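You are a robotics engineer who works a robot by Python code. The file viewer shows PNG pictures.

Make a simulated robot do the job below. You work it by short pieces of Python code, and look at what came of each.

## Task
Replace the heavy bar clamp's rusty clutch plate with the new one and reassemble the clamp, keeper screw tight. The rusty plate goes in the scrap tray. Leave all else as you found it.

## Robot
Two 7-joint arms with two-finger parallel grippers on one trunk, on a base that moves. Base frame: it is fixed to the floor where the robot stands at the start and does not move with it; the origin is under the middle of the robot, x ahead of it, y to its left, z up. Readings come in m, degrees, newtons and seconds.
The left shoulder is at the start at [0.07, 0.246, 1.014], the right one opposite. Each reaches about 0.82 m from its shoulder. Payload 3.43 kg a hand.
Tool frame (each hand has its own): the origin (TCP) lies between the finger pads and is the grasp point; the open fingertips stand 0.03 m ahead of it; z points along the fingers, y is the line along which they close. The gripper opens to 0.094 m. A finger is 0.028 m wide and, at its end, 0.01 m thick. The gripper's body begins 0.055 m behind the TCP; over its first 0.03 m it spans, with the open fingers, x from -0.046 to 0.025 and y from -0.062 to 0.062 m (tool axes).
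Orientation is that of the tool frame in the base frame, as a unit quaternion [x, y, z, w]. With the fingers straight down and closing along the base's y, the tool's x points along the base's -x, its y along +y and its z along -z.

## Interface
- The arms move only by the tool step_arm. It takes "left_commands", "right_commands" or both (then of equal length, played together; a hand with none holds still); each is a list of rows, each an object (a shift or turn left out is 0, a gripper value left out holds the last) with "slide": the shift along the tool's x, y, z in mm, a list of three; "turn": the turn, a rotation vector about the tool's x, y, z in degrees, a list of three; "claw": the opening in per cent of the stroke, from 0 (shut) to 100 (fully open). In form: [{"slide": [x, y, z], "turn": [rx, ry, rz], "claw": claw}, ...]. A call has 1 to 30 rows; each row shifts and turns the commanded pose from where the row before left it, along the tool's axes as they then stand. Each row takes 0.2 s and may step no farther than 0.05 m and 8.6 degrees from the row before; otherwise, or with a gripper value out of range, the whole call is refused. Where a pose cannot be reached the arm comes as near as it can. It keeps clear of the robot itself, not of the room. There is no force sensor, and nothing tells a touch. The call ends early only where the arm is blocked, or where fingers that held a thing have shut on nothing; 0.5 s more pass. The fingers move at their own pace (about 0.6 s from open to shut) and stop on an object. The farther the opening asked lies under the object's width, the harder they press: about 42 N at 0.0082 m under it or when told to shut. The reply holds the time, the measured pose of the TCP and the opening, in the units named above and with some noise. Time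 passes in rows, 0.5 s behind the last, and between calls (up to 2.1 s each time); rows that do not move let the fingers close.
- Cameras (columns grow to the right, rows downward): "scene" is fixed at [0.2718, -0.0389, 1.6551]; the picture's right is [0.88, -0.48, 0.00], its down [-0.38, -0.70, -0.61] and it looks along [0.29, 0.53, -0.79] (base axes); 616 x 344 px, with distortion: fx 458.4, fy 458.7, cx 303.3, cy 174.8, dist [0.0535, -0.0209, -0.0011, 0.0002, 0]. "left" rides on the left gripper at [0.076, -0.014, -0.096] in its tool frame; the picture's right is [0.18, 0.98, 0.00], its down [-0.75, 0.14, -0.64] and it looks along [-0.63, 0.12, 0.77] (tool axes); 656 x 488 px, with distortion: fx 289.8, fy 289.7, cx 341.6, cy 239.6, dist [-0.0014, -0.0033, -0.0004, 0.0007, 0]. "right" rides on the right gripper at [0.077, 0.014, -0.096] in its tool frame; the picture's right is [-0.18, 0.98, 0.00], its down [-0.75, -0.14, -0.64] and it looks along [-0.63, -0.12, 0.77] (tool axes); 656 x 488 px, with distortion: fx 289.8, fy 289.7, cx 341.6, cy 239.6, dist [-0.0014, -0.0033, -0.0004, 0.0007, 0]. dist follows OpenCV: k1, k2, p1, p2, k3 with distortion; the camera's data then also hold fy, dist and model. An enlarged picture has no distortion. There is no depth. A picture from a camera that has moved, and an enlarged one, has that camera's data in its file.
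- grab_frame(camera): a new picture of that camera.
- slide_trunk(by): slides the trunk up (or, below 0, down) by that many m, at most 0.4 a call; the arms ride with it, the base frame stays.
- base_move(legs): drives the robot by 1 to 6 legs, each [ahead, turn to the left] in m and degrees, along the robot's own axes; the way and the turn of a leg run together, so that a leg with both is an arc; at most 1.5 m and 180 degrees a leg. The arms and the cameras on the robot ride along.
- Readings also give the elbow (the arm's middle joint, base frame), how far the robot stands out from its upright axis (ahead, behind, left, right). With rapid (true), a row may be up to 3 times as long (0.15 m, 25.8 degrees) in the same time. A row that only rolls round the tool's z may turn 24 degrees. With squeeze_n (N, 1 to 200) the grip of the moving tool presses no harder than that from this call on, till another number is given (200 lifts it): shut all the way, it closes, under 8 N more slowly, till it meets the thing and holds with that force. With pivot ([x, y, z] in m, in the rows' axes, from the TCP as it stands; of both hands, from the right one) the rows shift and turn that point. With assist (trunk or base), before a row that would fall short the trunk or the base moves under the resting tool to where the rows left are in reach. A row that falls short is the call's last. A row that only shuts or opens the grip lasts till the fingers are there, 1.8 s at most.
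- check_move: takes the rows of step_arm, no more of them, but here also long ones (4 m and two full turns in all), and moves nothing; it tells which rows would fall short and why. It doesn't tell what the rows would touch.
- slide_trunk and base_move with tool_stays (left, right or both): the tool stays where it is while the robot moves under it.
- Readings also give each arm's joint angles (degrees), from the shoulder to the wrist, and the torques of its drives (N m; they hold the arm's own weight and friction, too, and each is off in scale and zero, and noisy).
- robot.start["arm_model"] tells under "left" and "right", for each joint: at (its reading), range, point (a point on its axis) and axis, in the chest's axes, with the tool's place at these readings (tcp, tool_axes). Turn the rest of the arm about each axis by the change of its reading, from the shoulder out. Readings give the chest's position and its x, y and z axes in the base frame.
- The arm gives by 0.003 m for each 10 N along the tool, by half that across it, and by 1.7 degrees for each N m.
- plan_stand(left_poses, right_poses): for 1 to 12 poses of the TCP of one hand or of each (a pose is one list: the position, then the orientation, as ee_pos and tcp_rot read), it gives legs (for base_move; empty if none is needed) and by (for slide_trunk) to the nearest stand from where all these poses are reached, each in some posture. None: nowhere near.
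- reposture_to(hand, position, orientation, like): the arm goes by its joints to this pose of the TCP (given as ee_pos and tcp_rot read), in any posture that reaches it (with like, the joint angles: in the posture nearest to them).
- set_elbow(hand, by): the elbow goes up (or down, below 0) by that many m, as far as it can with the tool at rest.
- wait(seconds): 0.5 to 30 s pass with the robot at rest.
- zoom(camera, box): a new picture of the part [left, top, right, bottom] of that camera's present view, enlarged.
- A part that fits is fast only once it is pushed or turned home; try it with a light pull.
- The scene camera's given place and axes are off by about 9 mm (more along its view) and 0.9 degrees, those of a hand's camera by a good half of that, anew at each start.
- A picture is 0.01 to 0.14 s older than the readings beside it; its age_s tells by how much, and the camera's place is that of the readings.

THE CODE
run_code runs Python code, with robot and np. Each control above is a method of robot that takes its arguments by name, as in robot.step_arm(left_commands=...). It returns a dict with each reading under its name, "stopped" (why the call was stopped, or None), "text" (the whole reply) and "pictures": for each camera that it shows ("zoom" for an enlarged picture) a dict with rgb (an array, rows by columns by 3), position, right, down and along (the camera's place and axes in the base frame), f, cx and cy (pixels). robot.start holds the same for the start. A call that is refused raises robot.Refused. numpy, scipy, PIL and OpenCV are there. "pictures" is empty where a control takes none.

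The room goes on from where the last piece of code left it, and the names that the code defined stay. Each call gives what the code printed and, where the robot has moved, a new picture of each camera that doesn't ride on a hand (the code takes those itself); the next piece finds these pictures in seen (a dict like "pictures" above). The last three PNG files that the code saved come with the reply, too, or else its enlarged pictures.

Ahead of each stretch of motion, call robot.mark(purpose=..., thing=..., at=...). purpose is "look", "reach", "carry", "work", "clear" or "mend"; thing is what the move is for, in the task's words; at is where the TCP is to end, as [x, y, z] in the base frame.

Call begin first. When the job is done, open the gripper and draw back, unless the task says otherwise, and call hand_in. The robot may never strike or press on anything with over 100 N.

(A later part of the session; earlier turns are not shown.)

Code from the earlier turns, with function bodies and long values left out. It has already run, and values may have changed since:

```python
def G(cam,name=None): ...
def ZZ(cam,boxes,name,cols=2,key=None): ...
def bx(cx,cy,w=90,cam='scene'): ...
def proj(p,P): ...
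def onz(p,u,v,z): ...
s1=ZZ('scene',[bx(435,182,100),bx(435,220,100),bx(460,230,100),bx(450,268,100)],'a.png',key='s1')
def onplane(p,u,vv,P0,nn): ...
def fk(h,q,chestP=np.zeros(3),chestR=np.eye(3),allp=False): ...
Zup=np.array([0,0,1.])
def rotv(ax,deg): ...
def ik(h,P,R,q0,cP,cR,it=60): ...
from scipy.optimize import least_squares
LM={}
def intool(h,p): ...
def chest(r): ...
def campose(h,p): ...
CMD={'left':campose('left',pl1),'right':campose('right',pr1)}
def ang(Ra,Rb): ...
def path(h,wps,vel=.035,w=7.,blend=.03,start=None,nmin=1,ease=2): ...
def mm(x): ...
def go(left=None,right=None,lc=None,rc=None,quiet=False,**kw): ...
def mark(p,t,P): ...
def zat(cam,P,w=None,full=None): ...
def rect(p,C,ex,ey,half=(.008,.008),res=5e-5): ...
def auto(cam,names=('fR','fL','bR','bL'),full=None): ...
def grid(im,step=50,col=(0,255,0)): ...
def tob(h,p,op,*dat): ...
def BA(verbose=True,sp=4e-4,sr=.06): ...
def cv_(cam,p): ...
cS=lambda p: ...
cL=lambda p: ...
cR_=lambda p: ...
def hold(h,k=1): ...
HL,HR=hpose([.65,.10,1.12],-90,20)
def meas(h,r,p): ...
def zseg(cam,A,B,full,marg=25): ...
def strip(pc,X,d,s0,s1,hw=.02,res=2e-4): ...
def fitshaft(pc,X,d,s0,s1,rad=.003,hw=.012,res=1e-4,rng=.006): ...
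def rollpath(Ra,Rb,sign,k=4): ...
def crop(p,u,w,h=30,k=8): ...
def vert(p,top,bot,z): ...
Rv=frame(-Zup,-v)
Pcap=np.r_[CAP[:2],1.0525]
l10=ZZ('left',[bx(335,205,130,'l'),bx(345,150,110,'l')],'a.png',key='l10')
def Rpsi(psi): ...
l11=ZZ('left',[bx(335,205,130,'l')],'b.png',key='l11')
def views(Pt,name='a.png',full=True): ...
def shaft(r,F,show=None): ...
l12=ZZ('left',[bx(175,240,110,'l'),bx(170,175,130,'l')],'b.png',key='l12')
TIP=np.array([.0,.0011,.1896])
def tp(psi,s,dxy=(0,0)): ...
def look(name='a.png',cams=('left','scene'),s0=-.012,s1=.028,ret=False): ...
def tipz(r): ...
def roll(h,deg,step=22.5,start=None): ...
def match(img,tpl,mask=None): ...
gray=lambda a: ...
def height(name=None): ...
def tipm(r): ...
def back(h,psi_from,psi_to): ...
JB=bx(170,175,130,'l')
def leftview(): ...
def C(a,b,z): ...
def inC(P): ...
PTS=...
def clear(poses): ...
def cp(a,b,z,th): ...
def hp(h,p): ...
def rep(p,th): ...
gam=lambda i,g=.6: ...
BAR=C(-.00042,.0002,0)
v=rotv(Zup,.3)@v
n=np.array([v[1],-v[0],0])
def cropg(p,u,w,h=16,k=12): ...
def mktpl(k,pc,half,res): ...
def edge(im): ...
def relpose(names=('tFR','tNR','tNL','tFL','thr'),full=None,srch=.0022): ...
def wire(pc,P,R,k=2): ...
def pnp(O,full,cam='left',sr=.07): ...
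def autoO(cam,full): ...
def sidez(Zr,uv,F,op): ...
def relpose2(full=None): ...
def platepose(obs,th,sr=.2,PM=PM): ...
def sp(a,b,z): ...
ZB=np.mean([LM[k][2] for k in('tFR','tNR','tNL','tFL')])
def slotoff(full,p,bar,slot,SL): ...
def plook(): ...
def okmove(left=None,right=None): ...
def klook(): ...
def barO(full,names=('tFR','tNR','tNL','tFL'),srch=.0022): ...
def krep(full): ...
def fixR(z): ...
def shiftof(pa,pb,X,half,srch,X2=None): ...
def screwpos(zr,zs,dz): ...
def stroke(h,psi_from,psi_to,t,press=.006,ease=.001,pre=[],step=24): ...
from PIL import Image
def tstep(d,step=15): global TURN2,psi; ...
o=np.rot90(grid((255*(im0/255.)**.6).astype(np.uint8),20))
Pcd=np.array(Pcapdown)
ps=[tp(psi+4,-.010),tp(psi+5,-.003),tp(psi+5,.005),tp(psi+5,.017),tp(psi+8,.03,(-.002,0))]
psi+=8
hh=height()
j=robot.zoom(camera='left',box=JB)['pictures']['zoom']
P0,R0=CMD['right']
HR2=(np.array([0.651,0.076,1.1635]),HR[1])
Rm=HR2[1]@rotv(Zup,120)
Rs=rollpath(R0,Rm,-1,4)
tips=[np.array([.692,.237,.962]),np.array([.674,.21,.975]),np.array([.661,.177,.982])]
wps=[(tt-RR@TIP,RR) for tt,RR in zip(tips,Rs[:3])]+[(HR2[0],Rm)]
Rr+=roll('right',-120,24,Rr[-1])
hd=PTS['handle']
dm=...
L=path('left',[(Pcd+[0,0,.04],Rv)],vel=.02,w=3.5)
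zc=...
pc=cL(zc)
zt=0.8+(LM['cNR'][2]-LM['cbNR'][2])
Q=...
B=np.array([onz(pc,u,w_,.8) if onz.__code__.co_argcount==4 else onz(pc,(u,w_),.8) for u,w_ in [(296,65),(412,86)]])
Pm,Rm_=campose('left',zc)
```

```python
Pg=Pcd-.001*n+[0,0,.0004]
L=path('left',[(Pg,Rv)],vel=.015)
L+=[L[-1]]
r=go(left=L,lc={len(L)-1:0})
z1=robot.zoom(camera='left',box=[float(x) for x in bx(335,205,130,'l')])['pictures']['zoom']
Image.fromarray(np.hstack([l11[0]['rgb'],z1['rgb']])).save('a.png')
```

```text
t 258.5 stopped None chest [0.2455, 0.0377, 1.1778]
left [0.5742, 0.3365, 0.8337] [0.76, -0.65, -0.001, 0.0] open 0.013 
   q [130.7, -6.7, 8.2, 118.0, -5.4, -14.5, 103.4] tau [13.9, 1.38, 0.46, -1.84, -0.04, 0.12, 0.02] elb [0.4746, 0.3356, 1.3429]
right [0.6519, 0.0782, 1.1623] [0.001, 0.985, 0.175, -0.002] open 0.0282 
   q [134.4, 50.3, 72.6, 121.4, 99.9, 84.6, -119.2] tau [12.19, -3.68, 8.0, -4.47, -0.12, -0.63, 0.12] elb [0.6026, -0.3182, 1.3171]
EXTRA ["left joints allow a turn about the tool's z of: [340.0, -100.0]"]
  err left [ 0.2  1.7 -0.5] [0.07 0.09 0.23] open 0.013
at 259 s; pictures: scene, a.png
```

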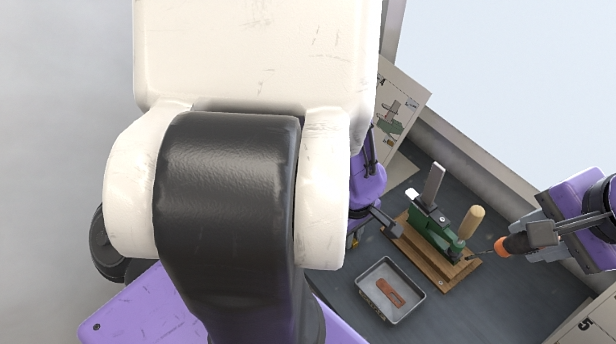

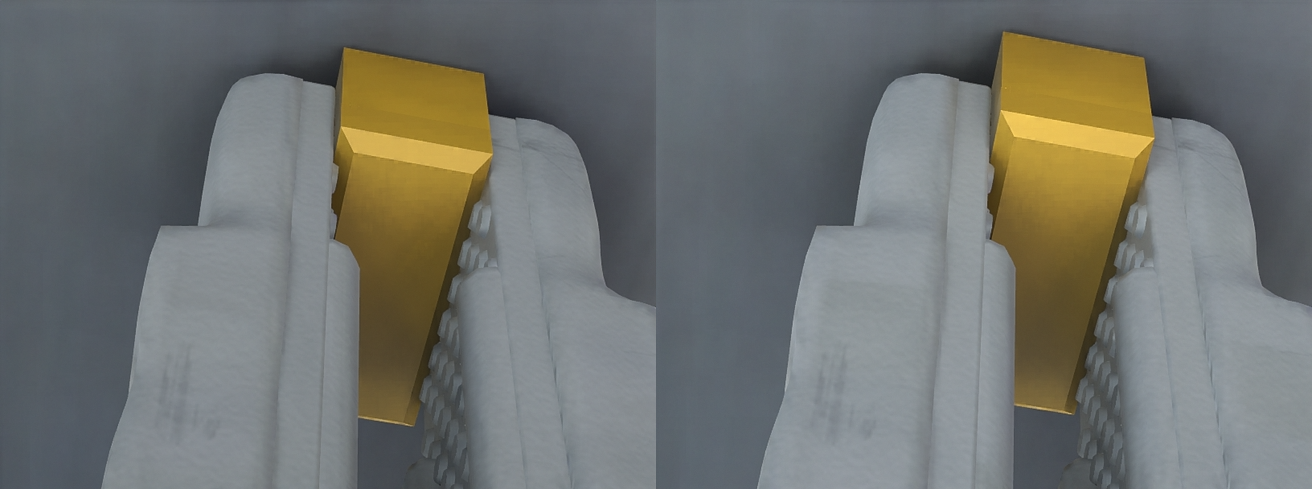

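```python
def capin(z,pts,zb=.034):
    q=intool('left',z); out=[]
    for u,w_ in pts:
        d=q['along']+(u-q['cx'])/q['f']*q['right']+(w_-q['cy'])/q['f']*q['down']
        out.append(q['position']+d*(zb-q['position'][2])/d[2])
    return np.array(out)
c0=capin(l11[0],[(344,47),(484,73)]); c1=capin(z1,[(347,31),(488,57)]); dc=(c1-c0).mean(0); print(c0,c1,dc)
Pc2=np.array(Pcap)-Rv@dc; print(Pcap,Pc2)
L=path('left',[((.578,.334,.93),None),((.63,.315,1.092),None),(Pc2+[0,0,.041],None)],vel=.035,blend=.04)
print(clear(L))
if okmove(left=L):
    mark('carry','end cap of the bar clamp',Pc2)
    r=go(left=L)
    F=G('left','a.png')
    print({k:l10[1][k] for k in('f','cx','cy')},F['f'])
    z2=robot.zoom(camera='left',box=[float(x) for x in bx(335,205,130,'l')])['pictures']['zoom']
    z3=zat('left',np.array(BAR[:2].tolist()+[1.02]) if hasattr(BAR,'tolist') else np.array(list(BAR[:2])+[1.02]),full=F)
    Image.fromarray(np.vstack([np.hstack([l10[1]['rgb'],z3['rgb']]),np.hstack([z1['rgb'],z2['rgb']])])).save('b.png')
```

```text
[[ 0.0149 -0.0045  0.034 ]
 [ 0.0147  0.0093  0.034 ]] [[ 0.0166 -0.0045  0.034 ]
 [ 0.0164  0.0093  0.034 ]] [ 0.0017 -0.      0.    ]
[0.7059 0.287  1.0525] [0.7056 0.2887 1.0525]
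{'bar': (0.0329, 'fing-', 9), 'handle': (0.0841, 'fing+', 11), 'board': (0.0442, 'fing-', 0)}
12 every row is in reach
t 261.5 stopped None chest [0.2455, 0.0377, 1.1775]
left [0.709, 0.2896, 1.0923] [0.76, -0.65, -0.001, 0.0] open 0.013 
   q [151.9, -6.4, 19.2, 90.5, 15.8, -71.8, 122.3] tau [14.73, 3.66, 0.75, -6.09, -0.06, 0.1, 0.0] elb [0.4018, 0.3051, 1.416]
right [0.6521, 0.0786, 1.1627] [0.001, 0.985, 0.175, -0.002] open 0.0282 
   q [134.5, 50.2, 72.6, 121.3, 99.9, 84.7, -119.2] tau [11.76, -4.18, 8.09, -4.55, -0.11, -0.66, 0.1] elb [0.6026, -0.3182, 1.3171]
EXTRA ["left joints allow a turn about the tool's z of: [360.0, -50.0]"]
  err left [ 3.4  0.9 -1.2] [0.07 0.09 0.23] open 0.013
{'f': 1727.2, 'cx': 308.1, 'cy': 778.6} 289.8
at 261 s; pictures: scene, a.png, b.png
```

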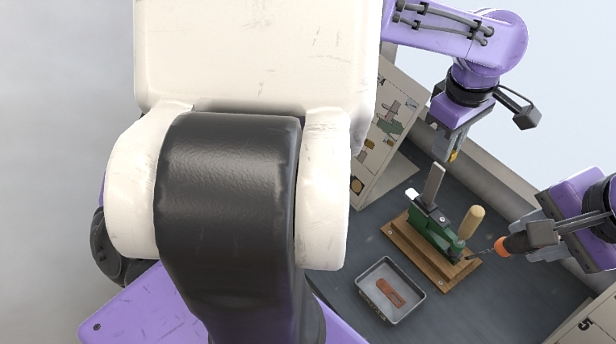

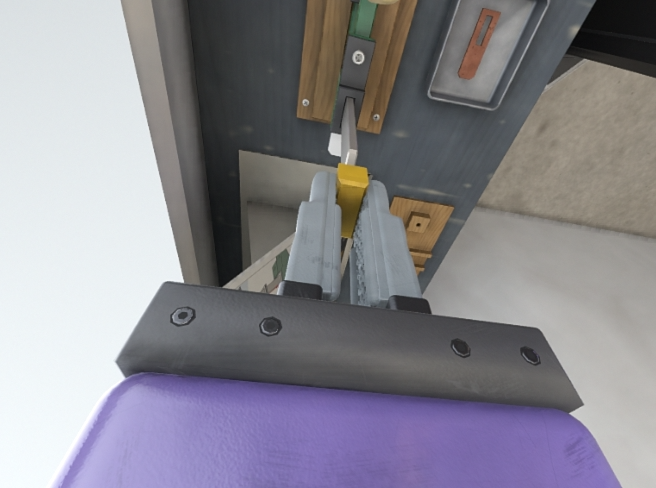

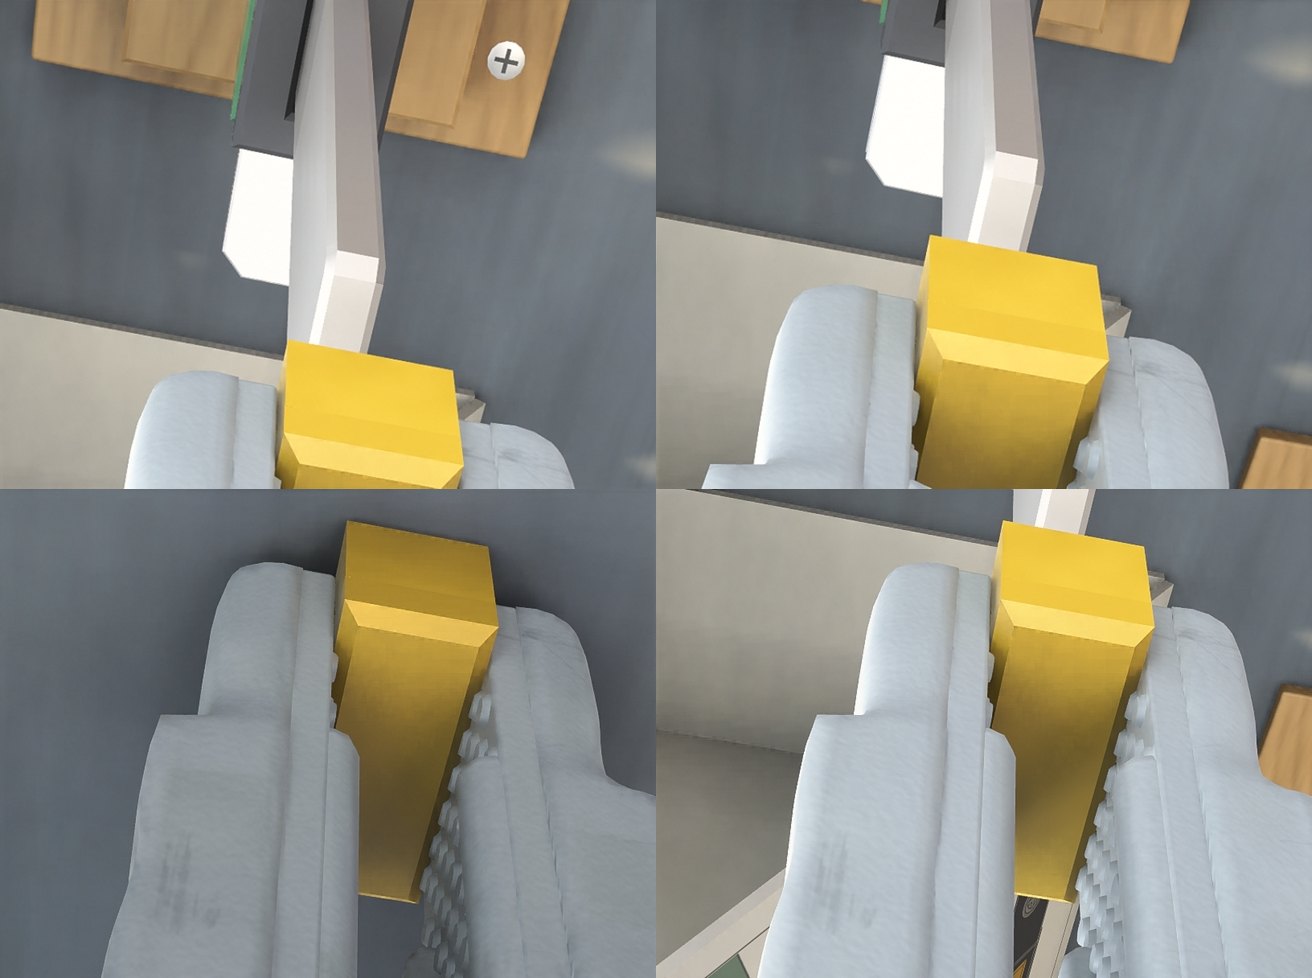

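```python
def capoff(zb_,zc_,barpts,cappts,dz=0):
    pb=cL(zb_); pcp=cL(zc_); Pm,Rm_=campose('left',zc_)
    Bq=np.array([onz(pb,*p,ZB) if onz.__code__.co_argcount==4 else onz(pb,p,ZB) for p in barpts])
    Cq=np.array([onz(pcp,*p,Pm[2]-.0337+dz) if onz.__code__.co_argcount==4 else onz(pcp,p,Pm[2]-.0337+dz) for p in cappts])
    b=Bq.mean(0)+v*.0107; c=Cq.mean(0)+v*.01665
    print('TCP',Pm,'bar',b,'cap',c,'off n,v mm',np.round([(c-b)@n*1e3,(c-b)@v*1e3],2)); return c-b
print(z2['position'],z3['position'])
d1=capoff(z3,z2,[(341,178),(379,185)],[(347,31),(488,57)])
d0=capoff(l10[1],l10[1],[(339,276),(377,283)],[(288,340),(453,370)])
im=Image.fromarray(np.hstack([l10[1]['rgb'][230:390,270:470],z3['rgb'][130:290,260:460]])).resize((1200,480),Image.BICUBIC); 
Image.fromarray((255*(np.array(im)/255.)**3).astype(np.uint8)).save('a.png')
```

```text
[0.7336 0.2143 1.1881] [0.7336 0.2143 1.1881]
TCP [0.7077 0.2877 1.0921] bar [0.7056 0.2863 1.0308] cap [0.7077 0.2868 1.0584] off n,v mm [2.19 0.12]
TCP [0.7072 0.2873 1.0934] bar [0.7055 0.2878 1.0308] cap [0.7062 0.2877 1.0597] off n,v mm [ 0.68 -0.21]
at 261 s; pictures: a.png
```

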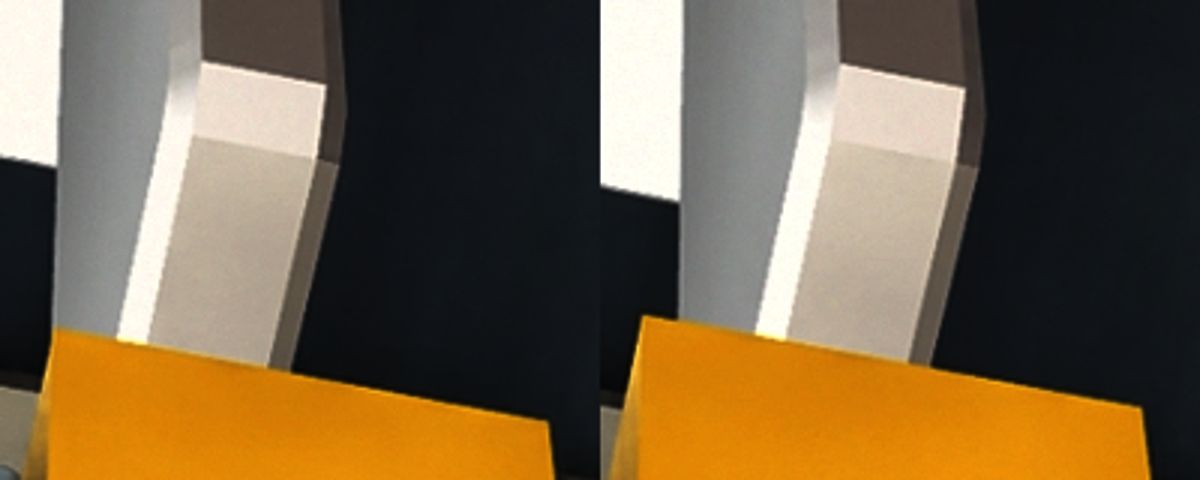

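```python
Pa=Pc2-.0018*n-.0001*v; Pa[2]=1.0682
r=go(left=path('left',[(Pa,Rv)],vel=.012),quiet=True)
F,Zs=views(np.array([.706,.2877,1.03]),'a.png')
z4=zat('left',np.array([.7078,.276,1.015]),full=F['left']); Image.fromarray(z4['rgb']).save('b.png')
```

```text
EXTRA ["left joints allow a turn about the tool's z of: [360.0, -50.0]"]
  err left [ 0.6  1.7 -0.8] [0.07 0.09 0.23] open 0.013
at 263 s; pictures: scene, a.png, b.png
```

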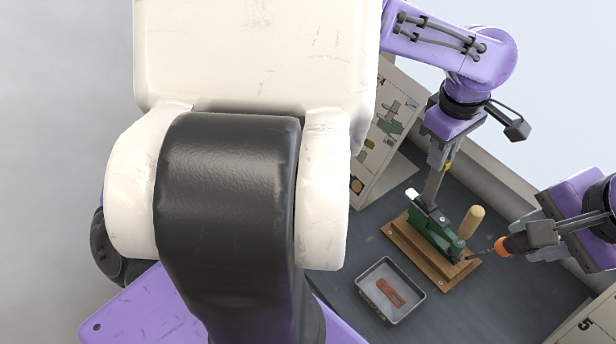

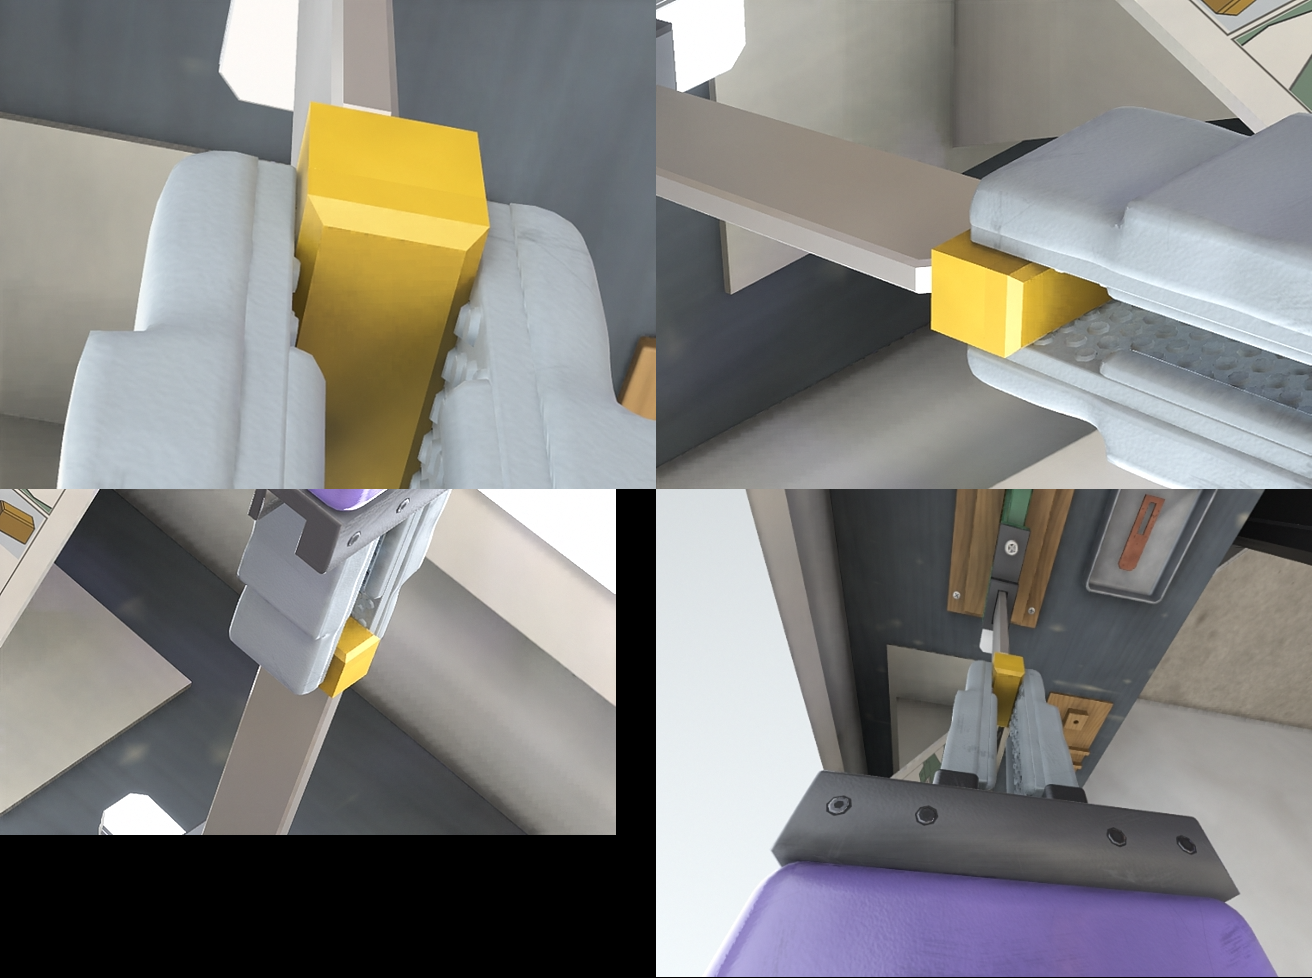

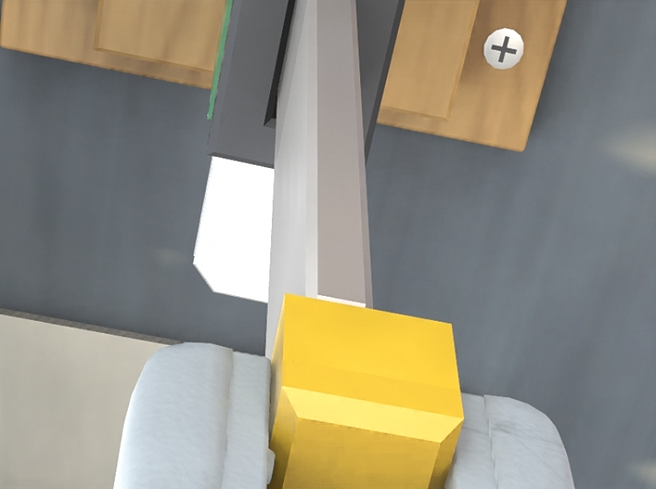

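```python
def capoff2(zb_,zc_,barpts,cappts):
    pb=cL(zb_); pcp=cL(zc_); Pm,Rm_=campose('left',zc_)
    oz=lambda pc,p,z:(onz(pc,*p,z) if onz.__code__.co_argcount==4 else onz(pc,p,z))
    b=np.mean([oz(pb,p,ZB-.0015) for p in barpts],0)+v*.0122; c=np.mean([oz(pcp,p,Pm[2]-.0337) for p in cappts],0)+v*.01665
    print('TCP',Pm,'bar',b,'cap',c,'off n,v mm',np.round([(c-b)@n*1e3,(c-b)@v*1e3],2)); return c-b
capoff2(l10[1],l10[1],[(337.3,250.3),(378.7,258.3)],[(288,340),(453,370)])
capoff2(z3,z2,[(340,151),(381.7,159.3)],[(347,31),(488,57)])
d2=capoff2(z4,z4,[(318,295),(365,303)],[(285.5,292.5),(452,323)])
oz=lambda pc,p,z:(onz(pc,*p,z) if onz.__code__.co_argcount==4 else onz(pc,p,z))
pr=cR_(Zs['right'])
Image.fromarray(np.hstack([crop(Zs['right'],275,290,55,6),crop(Zs['scene'],340,185,55,6)])).save('a.png')
```

```text
TCP [0.7072 0.2873 1.0934] bar [0.706  0.2874 1.0293] cap [0.7062 0.2877 1.0597] off n,v mm [0.3  0.21]
TCP [0.7077 0.2877 1.0921] bar [0.706  0.2859 1.0293] cap [0.7077 0.2868 1.0584] off n,v mm [1.87 0.64]
TCP [0.7032 0.2894 1.0681] bar [0.7054 0.2864 1.0293] cap [0.7032 0.2885 1.0344] off n,v mm [-1.86  2.4 ]
at 263 s; pictures: a.png
```

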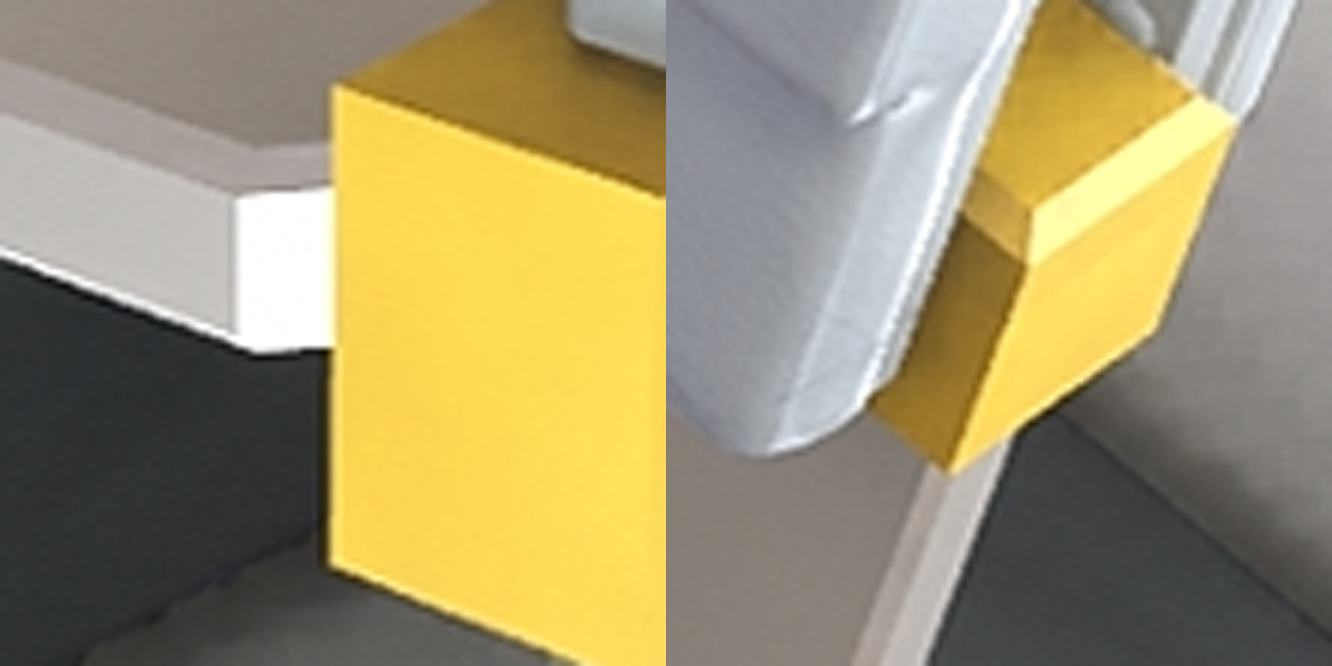

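```python
Bm=np.array([.706,.2877,ZB-.0015])-v*.0122
obs=[(cL(z4),np.mean([(318,295),(365,303)],0),[(285.5,292.5),(452,323)]),(cR_(Zs['right']),np.mean([(259.3,267.4),(259.1,291.3)],0),[(274.6,328.8),(275.4,248.8)])]
def f_(d):
    c=np.array([.706,.2877,ZB])+d[0]*n+d[1]*v+[0,0,d[2]]-v*.01665
    return np.concatenate([np.r_[(np.array(proj(p,c+n*.00705))-np.array(proj(p,Bm)))-(np.array(cp_[0])-b),(np.array(proj(p,c-n*.00705))-np.array(proj(p,Bm)))-(np.array(cp_[1])-b)] for p,b,cp_ in obs])
s_=least_squares(f_,np.zeros(3),x_scale=1e-3); print(s_.x*1e3,np.round(s_.fun,1))
```

```text
[-1.6844  1.4967  5.4602] [-0.3  0.   0.3  0.1  0.2  0.1 -0.5 -0. ]
at 263 s; pictures: none, as the robot has not moved
```

```python
Pa=CMD['left'][0]+.0015*n-.0016*v
ps=[(Pa-[0,0,dz],Rv) for dz in(.0015,.003,.005,.0075)]
r=go(left=ps,quiet=True); print(r['left_ee_pos'],r['left_joint torques'])
F,Zs=views(np.array([.706,.2877,1.03]),'a.png')
```

```text
EXTRA ["left joints allow a turn about the tool's z of: [360.0, -40.0]"]
  err left [1.  0.2 1.7] [ 0.25 -0.06  0.23] open 0.013
[0.7066, 0.2871, 1.0624] [13.59, 2.93, 0.83, -5.03, 0.12, 0.2, 0.0]
at 264 s; pictures: scene, a.png
```

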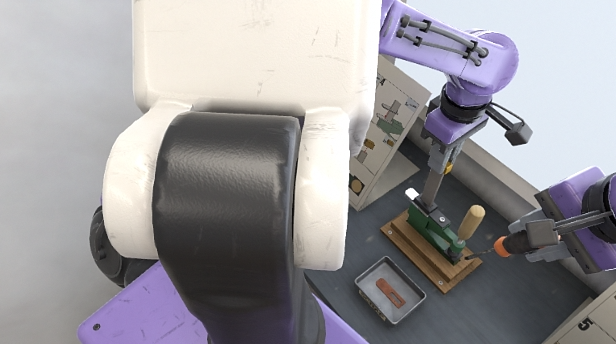

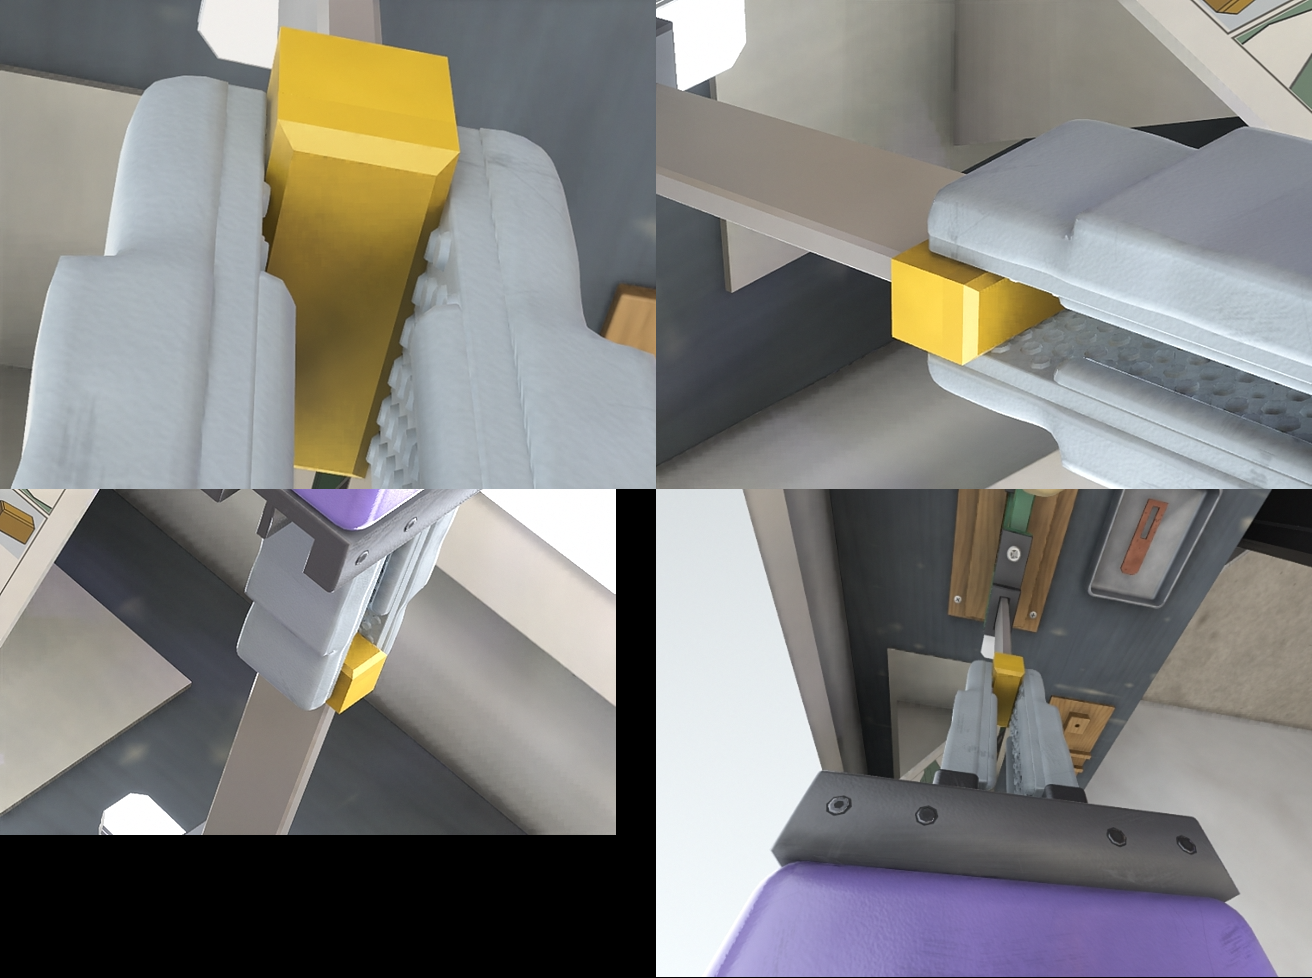

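```python
PR0=cR_(Zs['right']); offR=np.mean([(259.3,267.4),(259.1,291.3)],0)-np.array(proj(obs[1][0],Bm)); PR0=obs[1][0]
FR0=F['right']; FS0=F['scene']
def ymask(im):
    a=im.astype(int); return (a[...,0]-a[...,2]>70)&(a[...,1]-a[...,2]>45)
def capR(cbFR,cbNR):
    def f_(d):
        c=np.array([.706,.2877,ZB])+d[0]*n+[0,0,d[1]]-v*.01665
        return np.r_[np.array(proj(PR0,c+n*.00705))+offR-cbFR,np.array(proj(PR0,c-n*.00705))+offR-cbNR]
    s=least_squares(f_,np.zeros(2),x_scale=1e-3); print('n,z mm',s.x*1e3,np.round(s.fun,1))
capR((236,336),(236,257))
Image.fromarray(np.hstack([crop(Zs['right'],236,297,55,6),crop(Zs['scene'],350,200,55,6)])).save('a.png')
```

```text
n,z mm [ 1.0265 -1.5823] [ 0.6 -0.6 -0.5  0.5]
at 264 s; pictures: a.png
```

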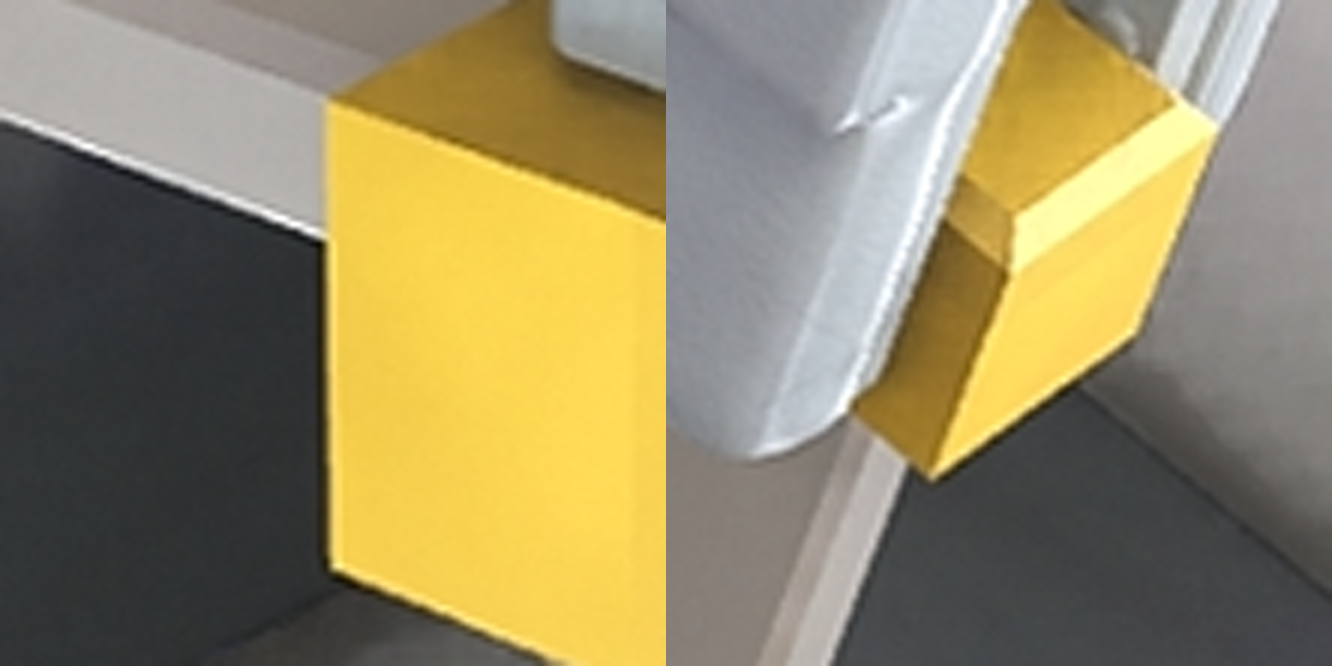

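```python
z5=zat('left',np.array([.7078,.276,1.015]),full=F['left'])
Image.fromarray(z5['rgb']).save('b.png')
g=gray(z5['rgb']).astype(float)
ys,xs=np.nonzero(ymask(z5['rgb'])[200:]); ytop=ys.min()+200; print(ytop,xs[ys==ys.min()])
for y in(ytop-30,ytop-8):
    row=g[y-1:y+2,270:420].mean(0); d=np.diff(row); print(y,[(i+270.5,round(d[i])) for i in range(len(d)) if abs(d[i])>5])
```

```text
222 [256 257 258 259 260 261 262 263]
192 [(303.5, -37), (346.5, -7), (347.5, -13), (353.5, -23), (354.5, -17)]
214 [(292.5, 5), (303.5, -28), (304.5, -21), (348.5, -15), (353.5, 7), (354.5, -15), (355.5, -30)]
at 264 s; pictures: b.png
```

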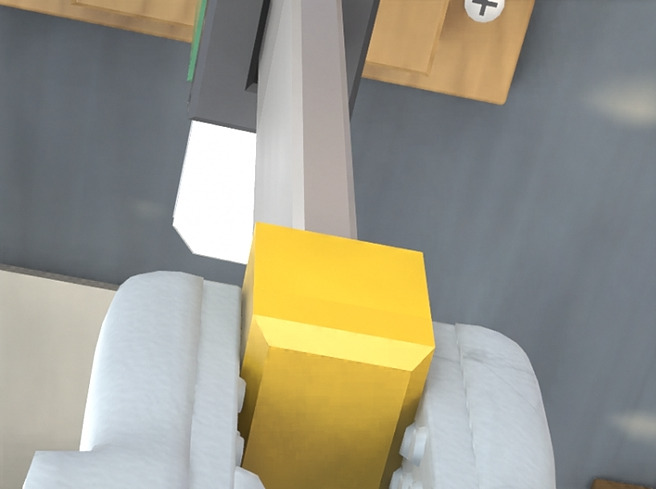

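```python
pc=cL(z5); Pm,_=campose('left',z5)
c=np.mean([oz(pc,p,Pm[2]-.0337) for p in[(256,222),(422.5,252.5)]],0)
b=np.mean([onplane(pc,*p,c+v*.00445,v) for p in[(304,214),(348.5,214)]],0)
on=(c-b)@n; print(c,b,on*1e3)
if abs(on)<.0013:
    Pa=CMD['left'][0]-on*.6*n
    mark('work','end cap of the bar clamp',Pc2)
    ps=[(np.r_[Pa[:2],zz_],Rv) for zz_ in(1.058,1.055,1.052,1.049,1.047)]
    r=go(left=ps,quiet=True); print(r['left_ee_pos'],r['left_joint torques'])
    def cv():
        zr=zat('right',np.array([.706,.2877,1.03]),full=FR0); zs=robot.zoom(camera='scene',box=[float(x) for x in bx(435,182,100,'scene')])['pictures']['zoom']
        zl=robot.zoom(camera='left',box=[float(x) for x in bx(335,205,130,'l')])['pictures']['zoom']
        out=np.zeros((489+346,1312,3),np.uint8); out[:489,:656]=zl['rgb']; out[:489,656:]=zr['rgb']; out[489:489+s1[0]['rgb'].shape[0],:616]=s1[0]['rgb']; out[489:489+zs['rgb'].shape[0],656:656+616]=zs['rgb']
        Image.fromarray(out).save('a.png'); m=ymask(zr['rgb'])[150:400,100:400]; print('cap bottom col in right',np.nonzero(m.sum(0)>30)[0].min()+100); return zl,zr,zs
    V1=cv()
```

```text
[0.7098 0.2689 1.0286] [0.709  0.2733 1.0149] 0.06371561958859422
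EXTRA ["left joints allow a turn about the tool's z of: [360.0, -40.0]"]
  err left [-0.2  1.7  5.5] [ 0.17 -0.15  0.23] open 0.013
[0.7053, 0.2886, 1.0525] [9.32, 2.26, 1.73, -2.81, 0.59, 0.31, 0.05]
cap bottom col in right 194
at 265 s; pictures: scene, a.png
```

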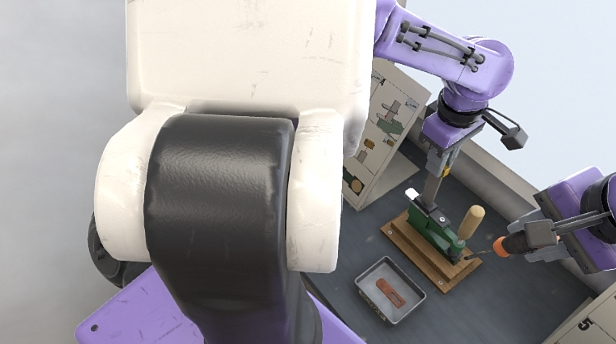

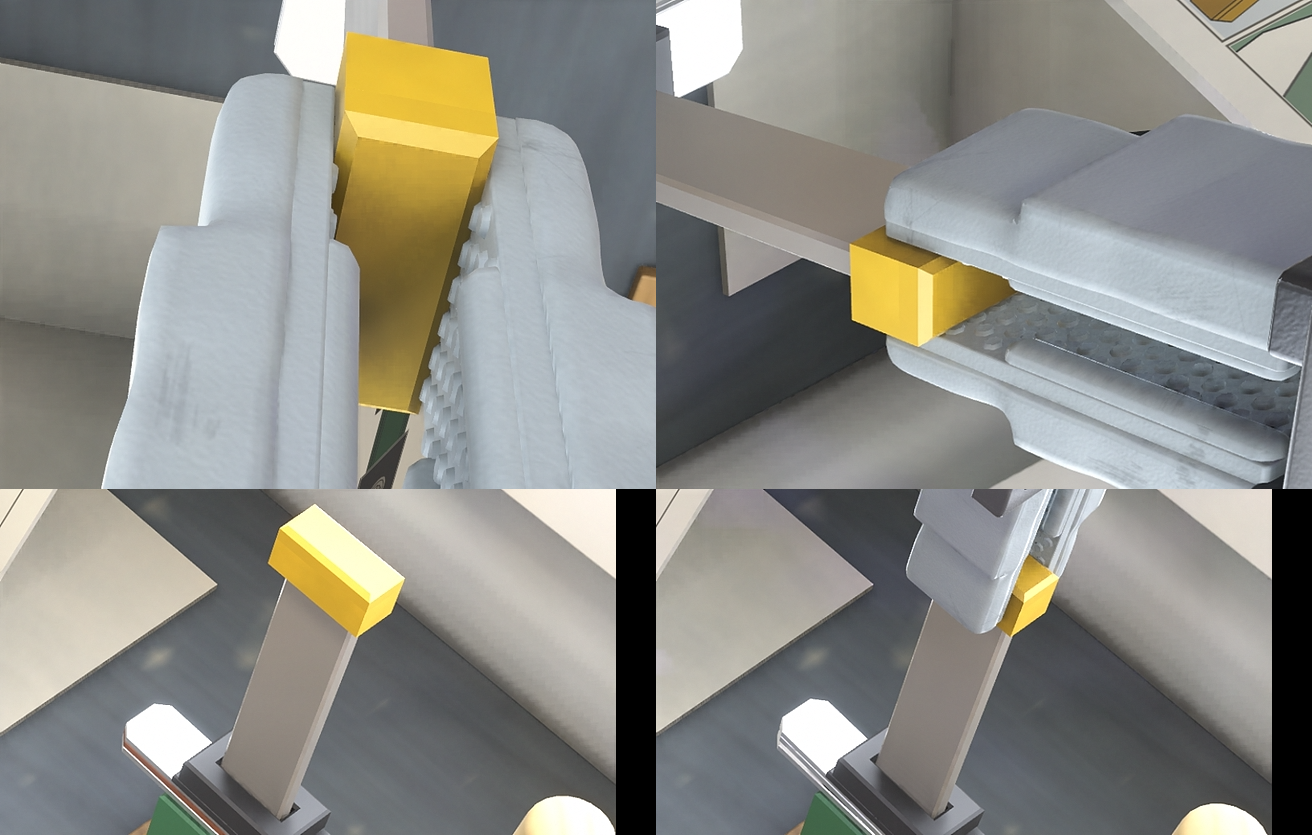

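```python
ps=[(np.r_[Pa[:2],zz_],Rv) for zz_ in(1.0445,1.0435,1.0435,1.048,1.0525,1.0548)]
r=go(left=ps,quiet=True); print(r['left_ee_pos'],r['left_joint torques'])
V2=cv()
Image.fromarray(np.hstack([crop(s1[0],372,125,42,5),crop(V1[2],372,125,42,5),crop(V2[2],372,125,42,5)])).save('b.png')
```

```text
EXTRA ["left joints allow a turn about the tool's z of: [360.0, -40.0]"]
  err left [-0.7  1.1 -2.4] [0.32 0.02 0.07] open 0.013
[0.7048, 0.288, 1.0524] [17.72, 4.11, 1.34, -7.35, 0.31, 0.1, 0.04]
cap bottom col in right 195
at 267 s; pictures: scene, a.png, b.png
```

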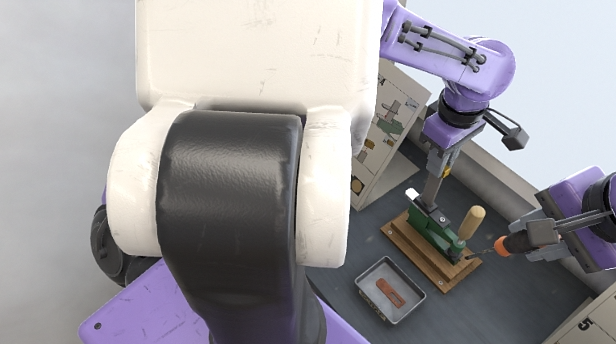

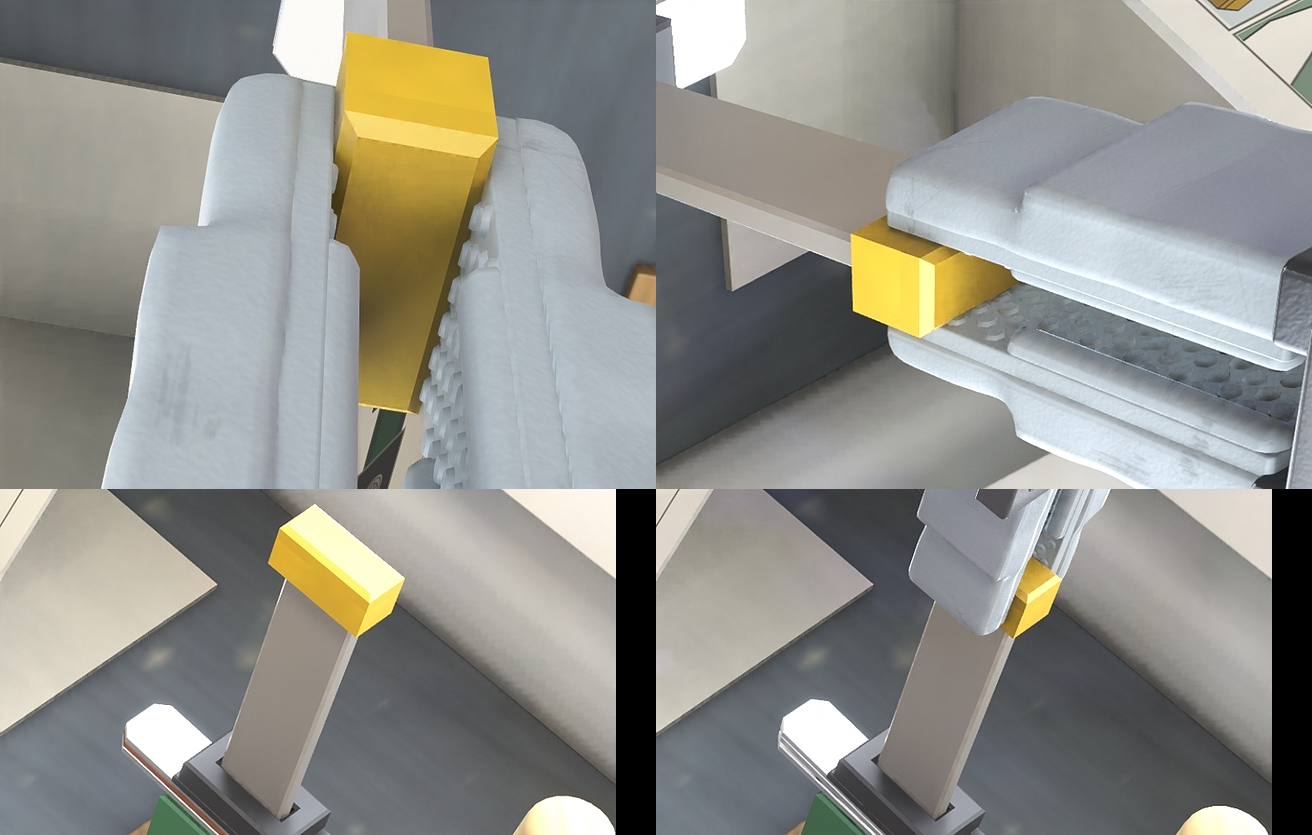

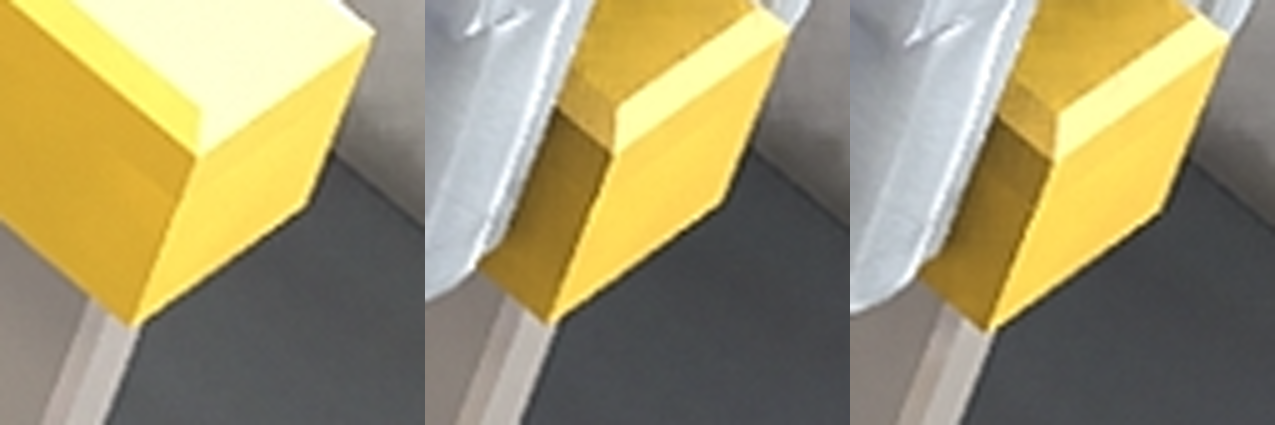

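```python
Pr_,Rr_=meas('right',r,G('right')); print(Pr_)
HL2=(np.array([.6513,.1162,1.1225]),HL[1]); zL=HL[1][:,2]
Rs=rollpath(Rv,HL[1],1,4)
P0=CMD['left'][0]
rel=[(np.r_[P0[:2],1.0528],Rv)]*2
wps=[(np.r_[P0[:2],1.10],Rv),((.695,.283,1.135),Rs[0]),((.68,.265,1.15),Rs[1]),((.665,.23,1.15),Rs[2]),(HL2[0]-.06*zL,Rs[3])]
L=rel+path('left',wps,vel=.03,w=8,blend=.02,start=rel[-1])
print(clear(L[5:])); okmove(left=L+[HL2])
cP,cR=chest(r); q=np.array(r['left_joint angles'])
for i,(P,R) in enumerate(L+[HL2]):
    q,ok=ik('left',P,R,q,cP,cR)
    if i%4==0 or i==len(L): print(i,np.round(q),ok,fk('left',q,cP,cR,True)[2][3])
```

```text
[0.6535 0.0787 1.1631]
{'bar': (0.049, 'fing+', 0), 'handle': (0.0903, 'fing-', 0), 'board': (0.1101, 'wrist', 24)}
31 every row is in reach
0 [149.  -8.  18.  93.  14. -65. 120.] True [0.4143 0.3024 1.409 ]
4 [153.  -3.  21.  92.  15. -71. 115.] True [0.3931 0.3197 1.4228]
8 [151.  12.  29.  93.  11. -74.  89.] True [0.3775 0.388  1.4157]
12 [146.  24.  37.  94.   7. -76.  63.] True [0.3682 0.4458 1.3899]
16 [139.  35.  47.  97.   4. -75.  35.] True [0.3627 0.4911 1.3529]
20 [129.  42.  58. 100.   2. -72.   6.] True [0.3615 0.5228 1.31  ]
24 [117.  47.  69. 105.   0. -66. -26.] True [0.3653 0.5411 1.2662]
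28 [103.  48.  80. 107.  -0. -60. -58.] True [0.3765 0.5465 1.2229]
30 [100.  40.  80. 108.  -4. -50. -63.] True [0.4097 0.5261 1.2162]
at 267 s; pictures: scene
```

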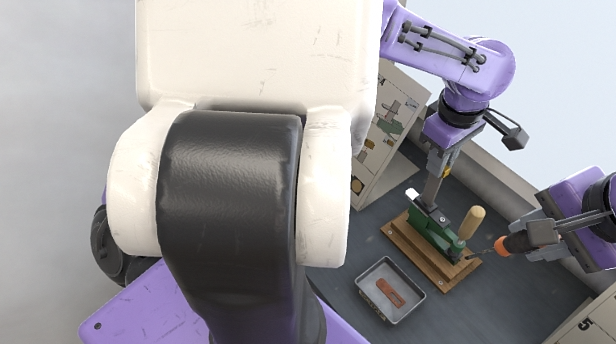

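```python
Pup=np.r_[P0[:2],1.10]
mark('clear','end cap of the bar clamp',Pup)
r=go(left=rel+path('left',[(Pup,Rv)],vel=.03,start=rel[-1]),lc={1:mm(56)},quiet=True)
L=path('left',wps[1:],vel=.03,w=8.3,blend=.02)
if okmove(left=L+[HL2]):
    mark('reach','screwdriver',HL2[0])
    r=go(left=L)
    Pr_,Rr_=meas('right',r,G('right')); Sg=Pr_+Rr_@(TIP-[0,0,.138])
    F,Zs=views(Sg,'a.png'); print(Sg)
    zs=robot.zoom(camera='scene',box=[float(x) for x in bx(435,182,100,'scene')])['pictures']['zoom']
    Image.fromarray(np.hstack([s1[0]['rgb'],zs['rgb']])).save('b.png')
```

```text
EXTRA ["left joints allow a turn about the tool's z of: [360.0, -50.0]"]
  err left [0.7 0.3 0.3] [ 0.34 -0.14  0.07] open 0.0553
28 every row is in reach
t 274.7 stopped None chest [0.2473, 0.039, 1.1778]
left [0.6517, 0.1726, 1.1426] [0.581, 0.579, -0.405, 0.403] open 0.0553 
   q [102.3, 47.4, 80.7, 107.0, 0.1, -60.2, -60.4] tau [15.41, -0.29, 9.43, -0.66, 0.66, 0.47, 0.03] elb [0.3776, 0.5449, 1.221]
right [0.653, 0.0787, 1.1615] [0.002, 0.985, 0.175, -0.001] open 0.0282 
   q [134.5, 50.2, 72.7, 121.2, 100.0, 84.7, -119.3] tau [12.05, -3.64, 7.99, -4.49, -0.1, -0.64, 0.09] elb [0.6026, -0.3182, 1.3171]
EXTRA ["left joints allow a turn about the tool's z of: [150.0, -270.0]"]
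  err left [ 0.4  0.  -0.4] [ 0.28  0.04 -0.23] open 0.0553
[0.6526 0.097  1.1148]
at 275 s; pictures: scene, a.png, b.png
```

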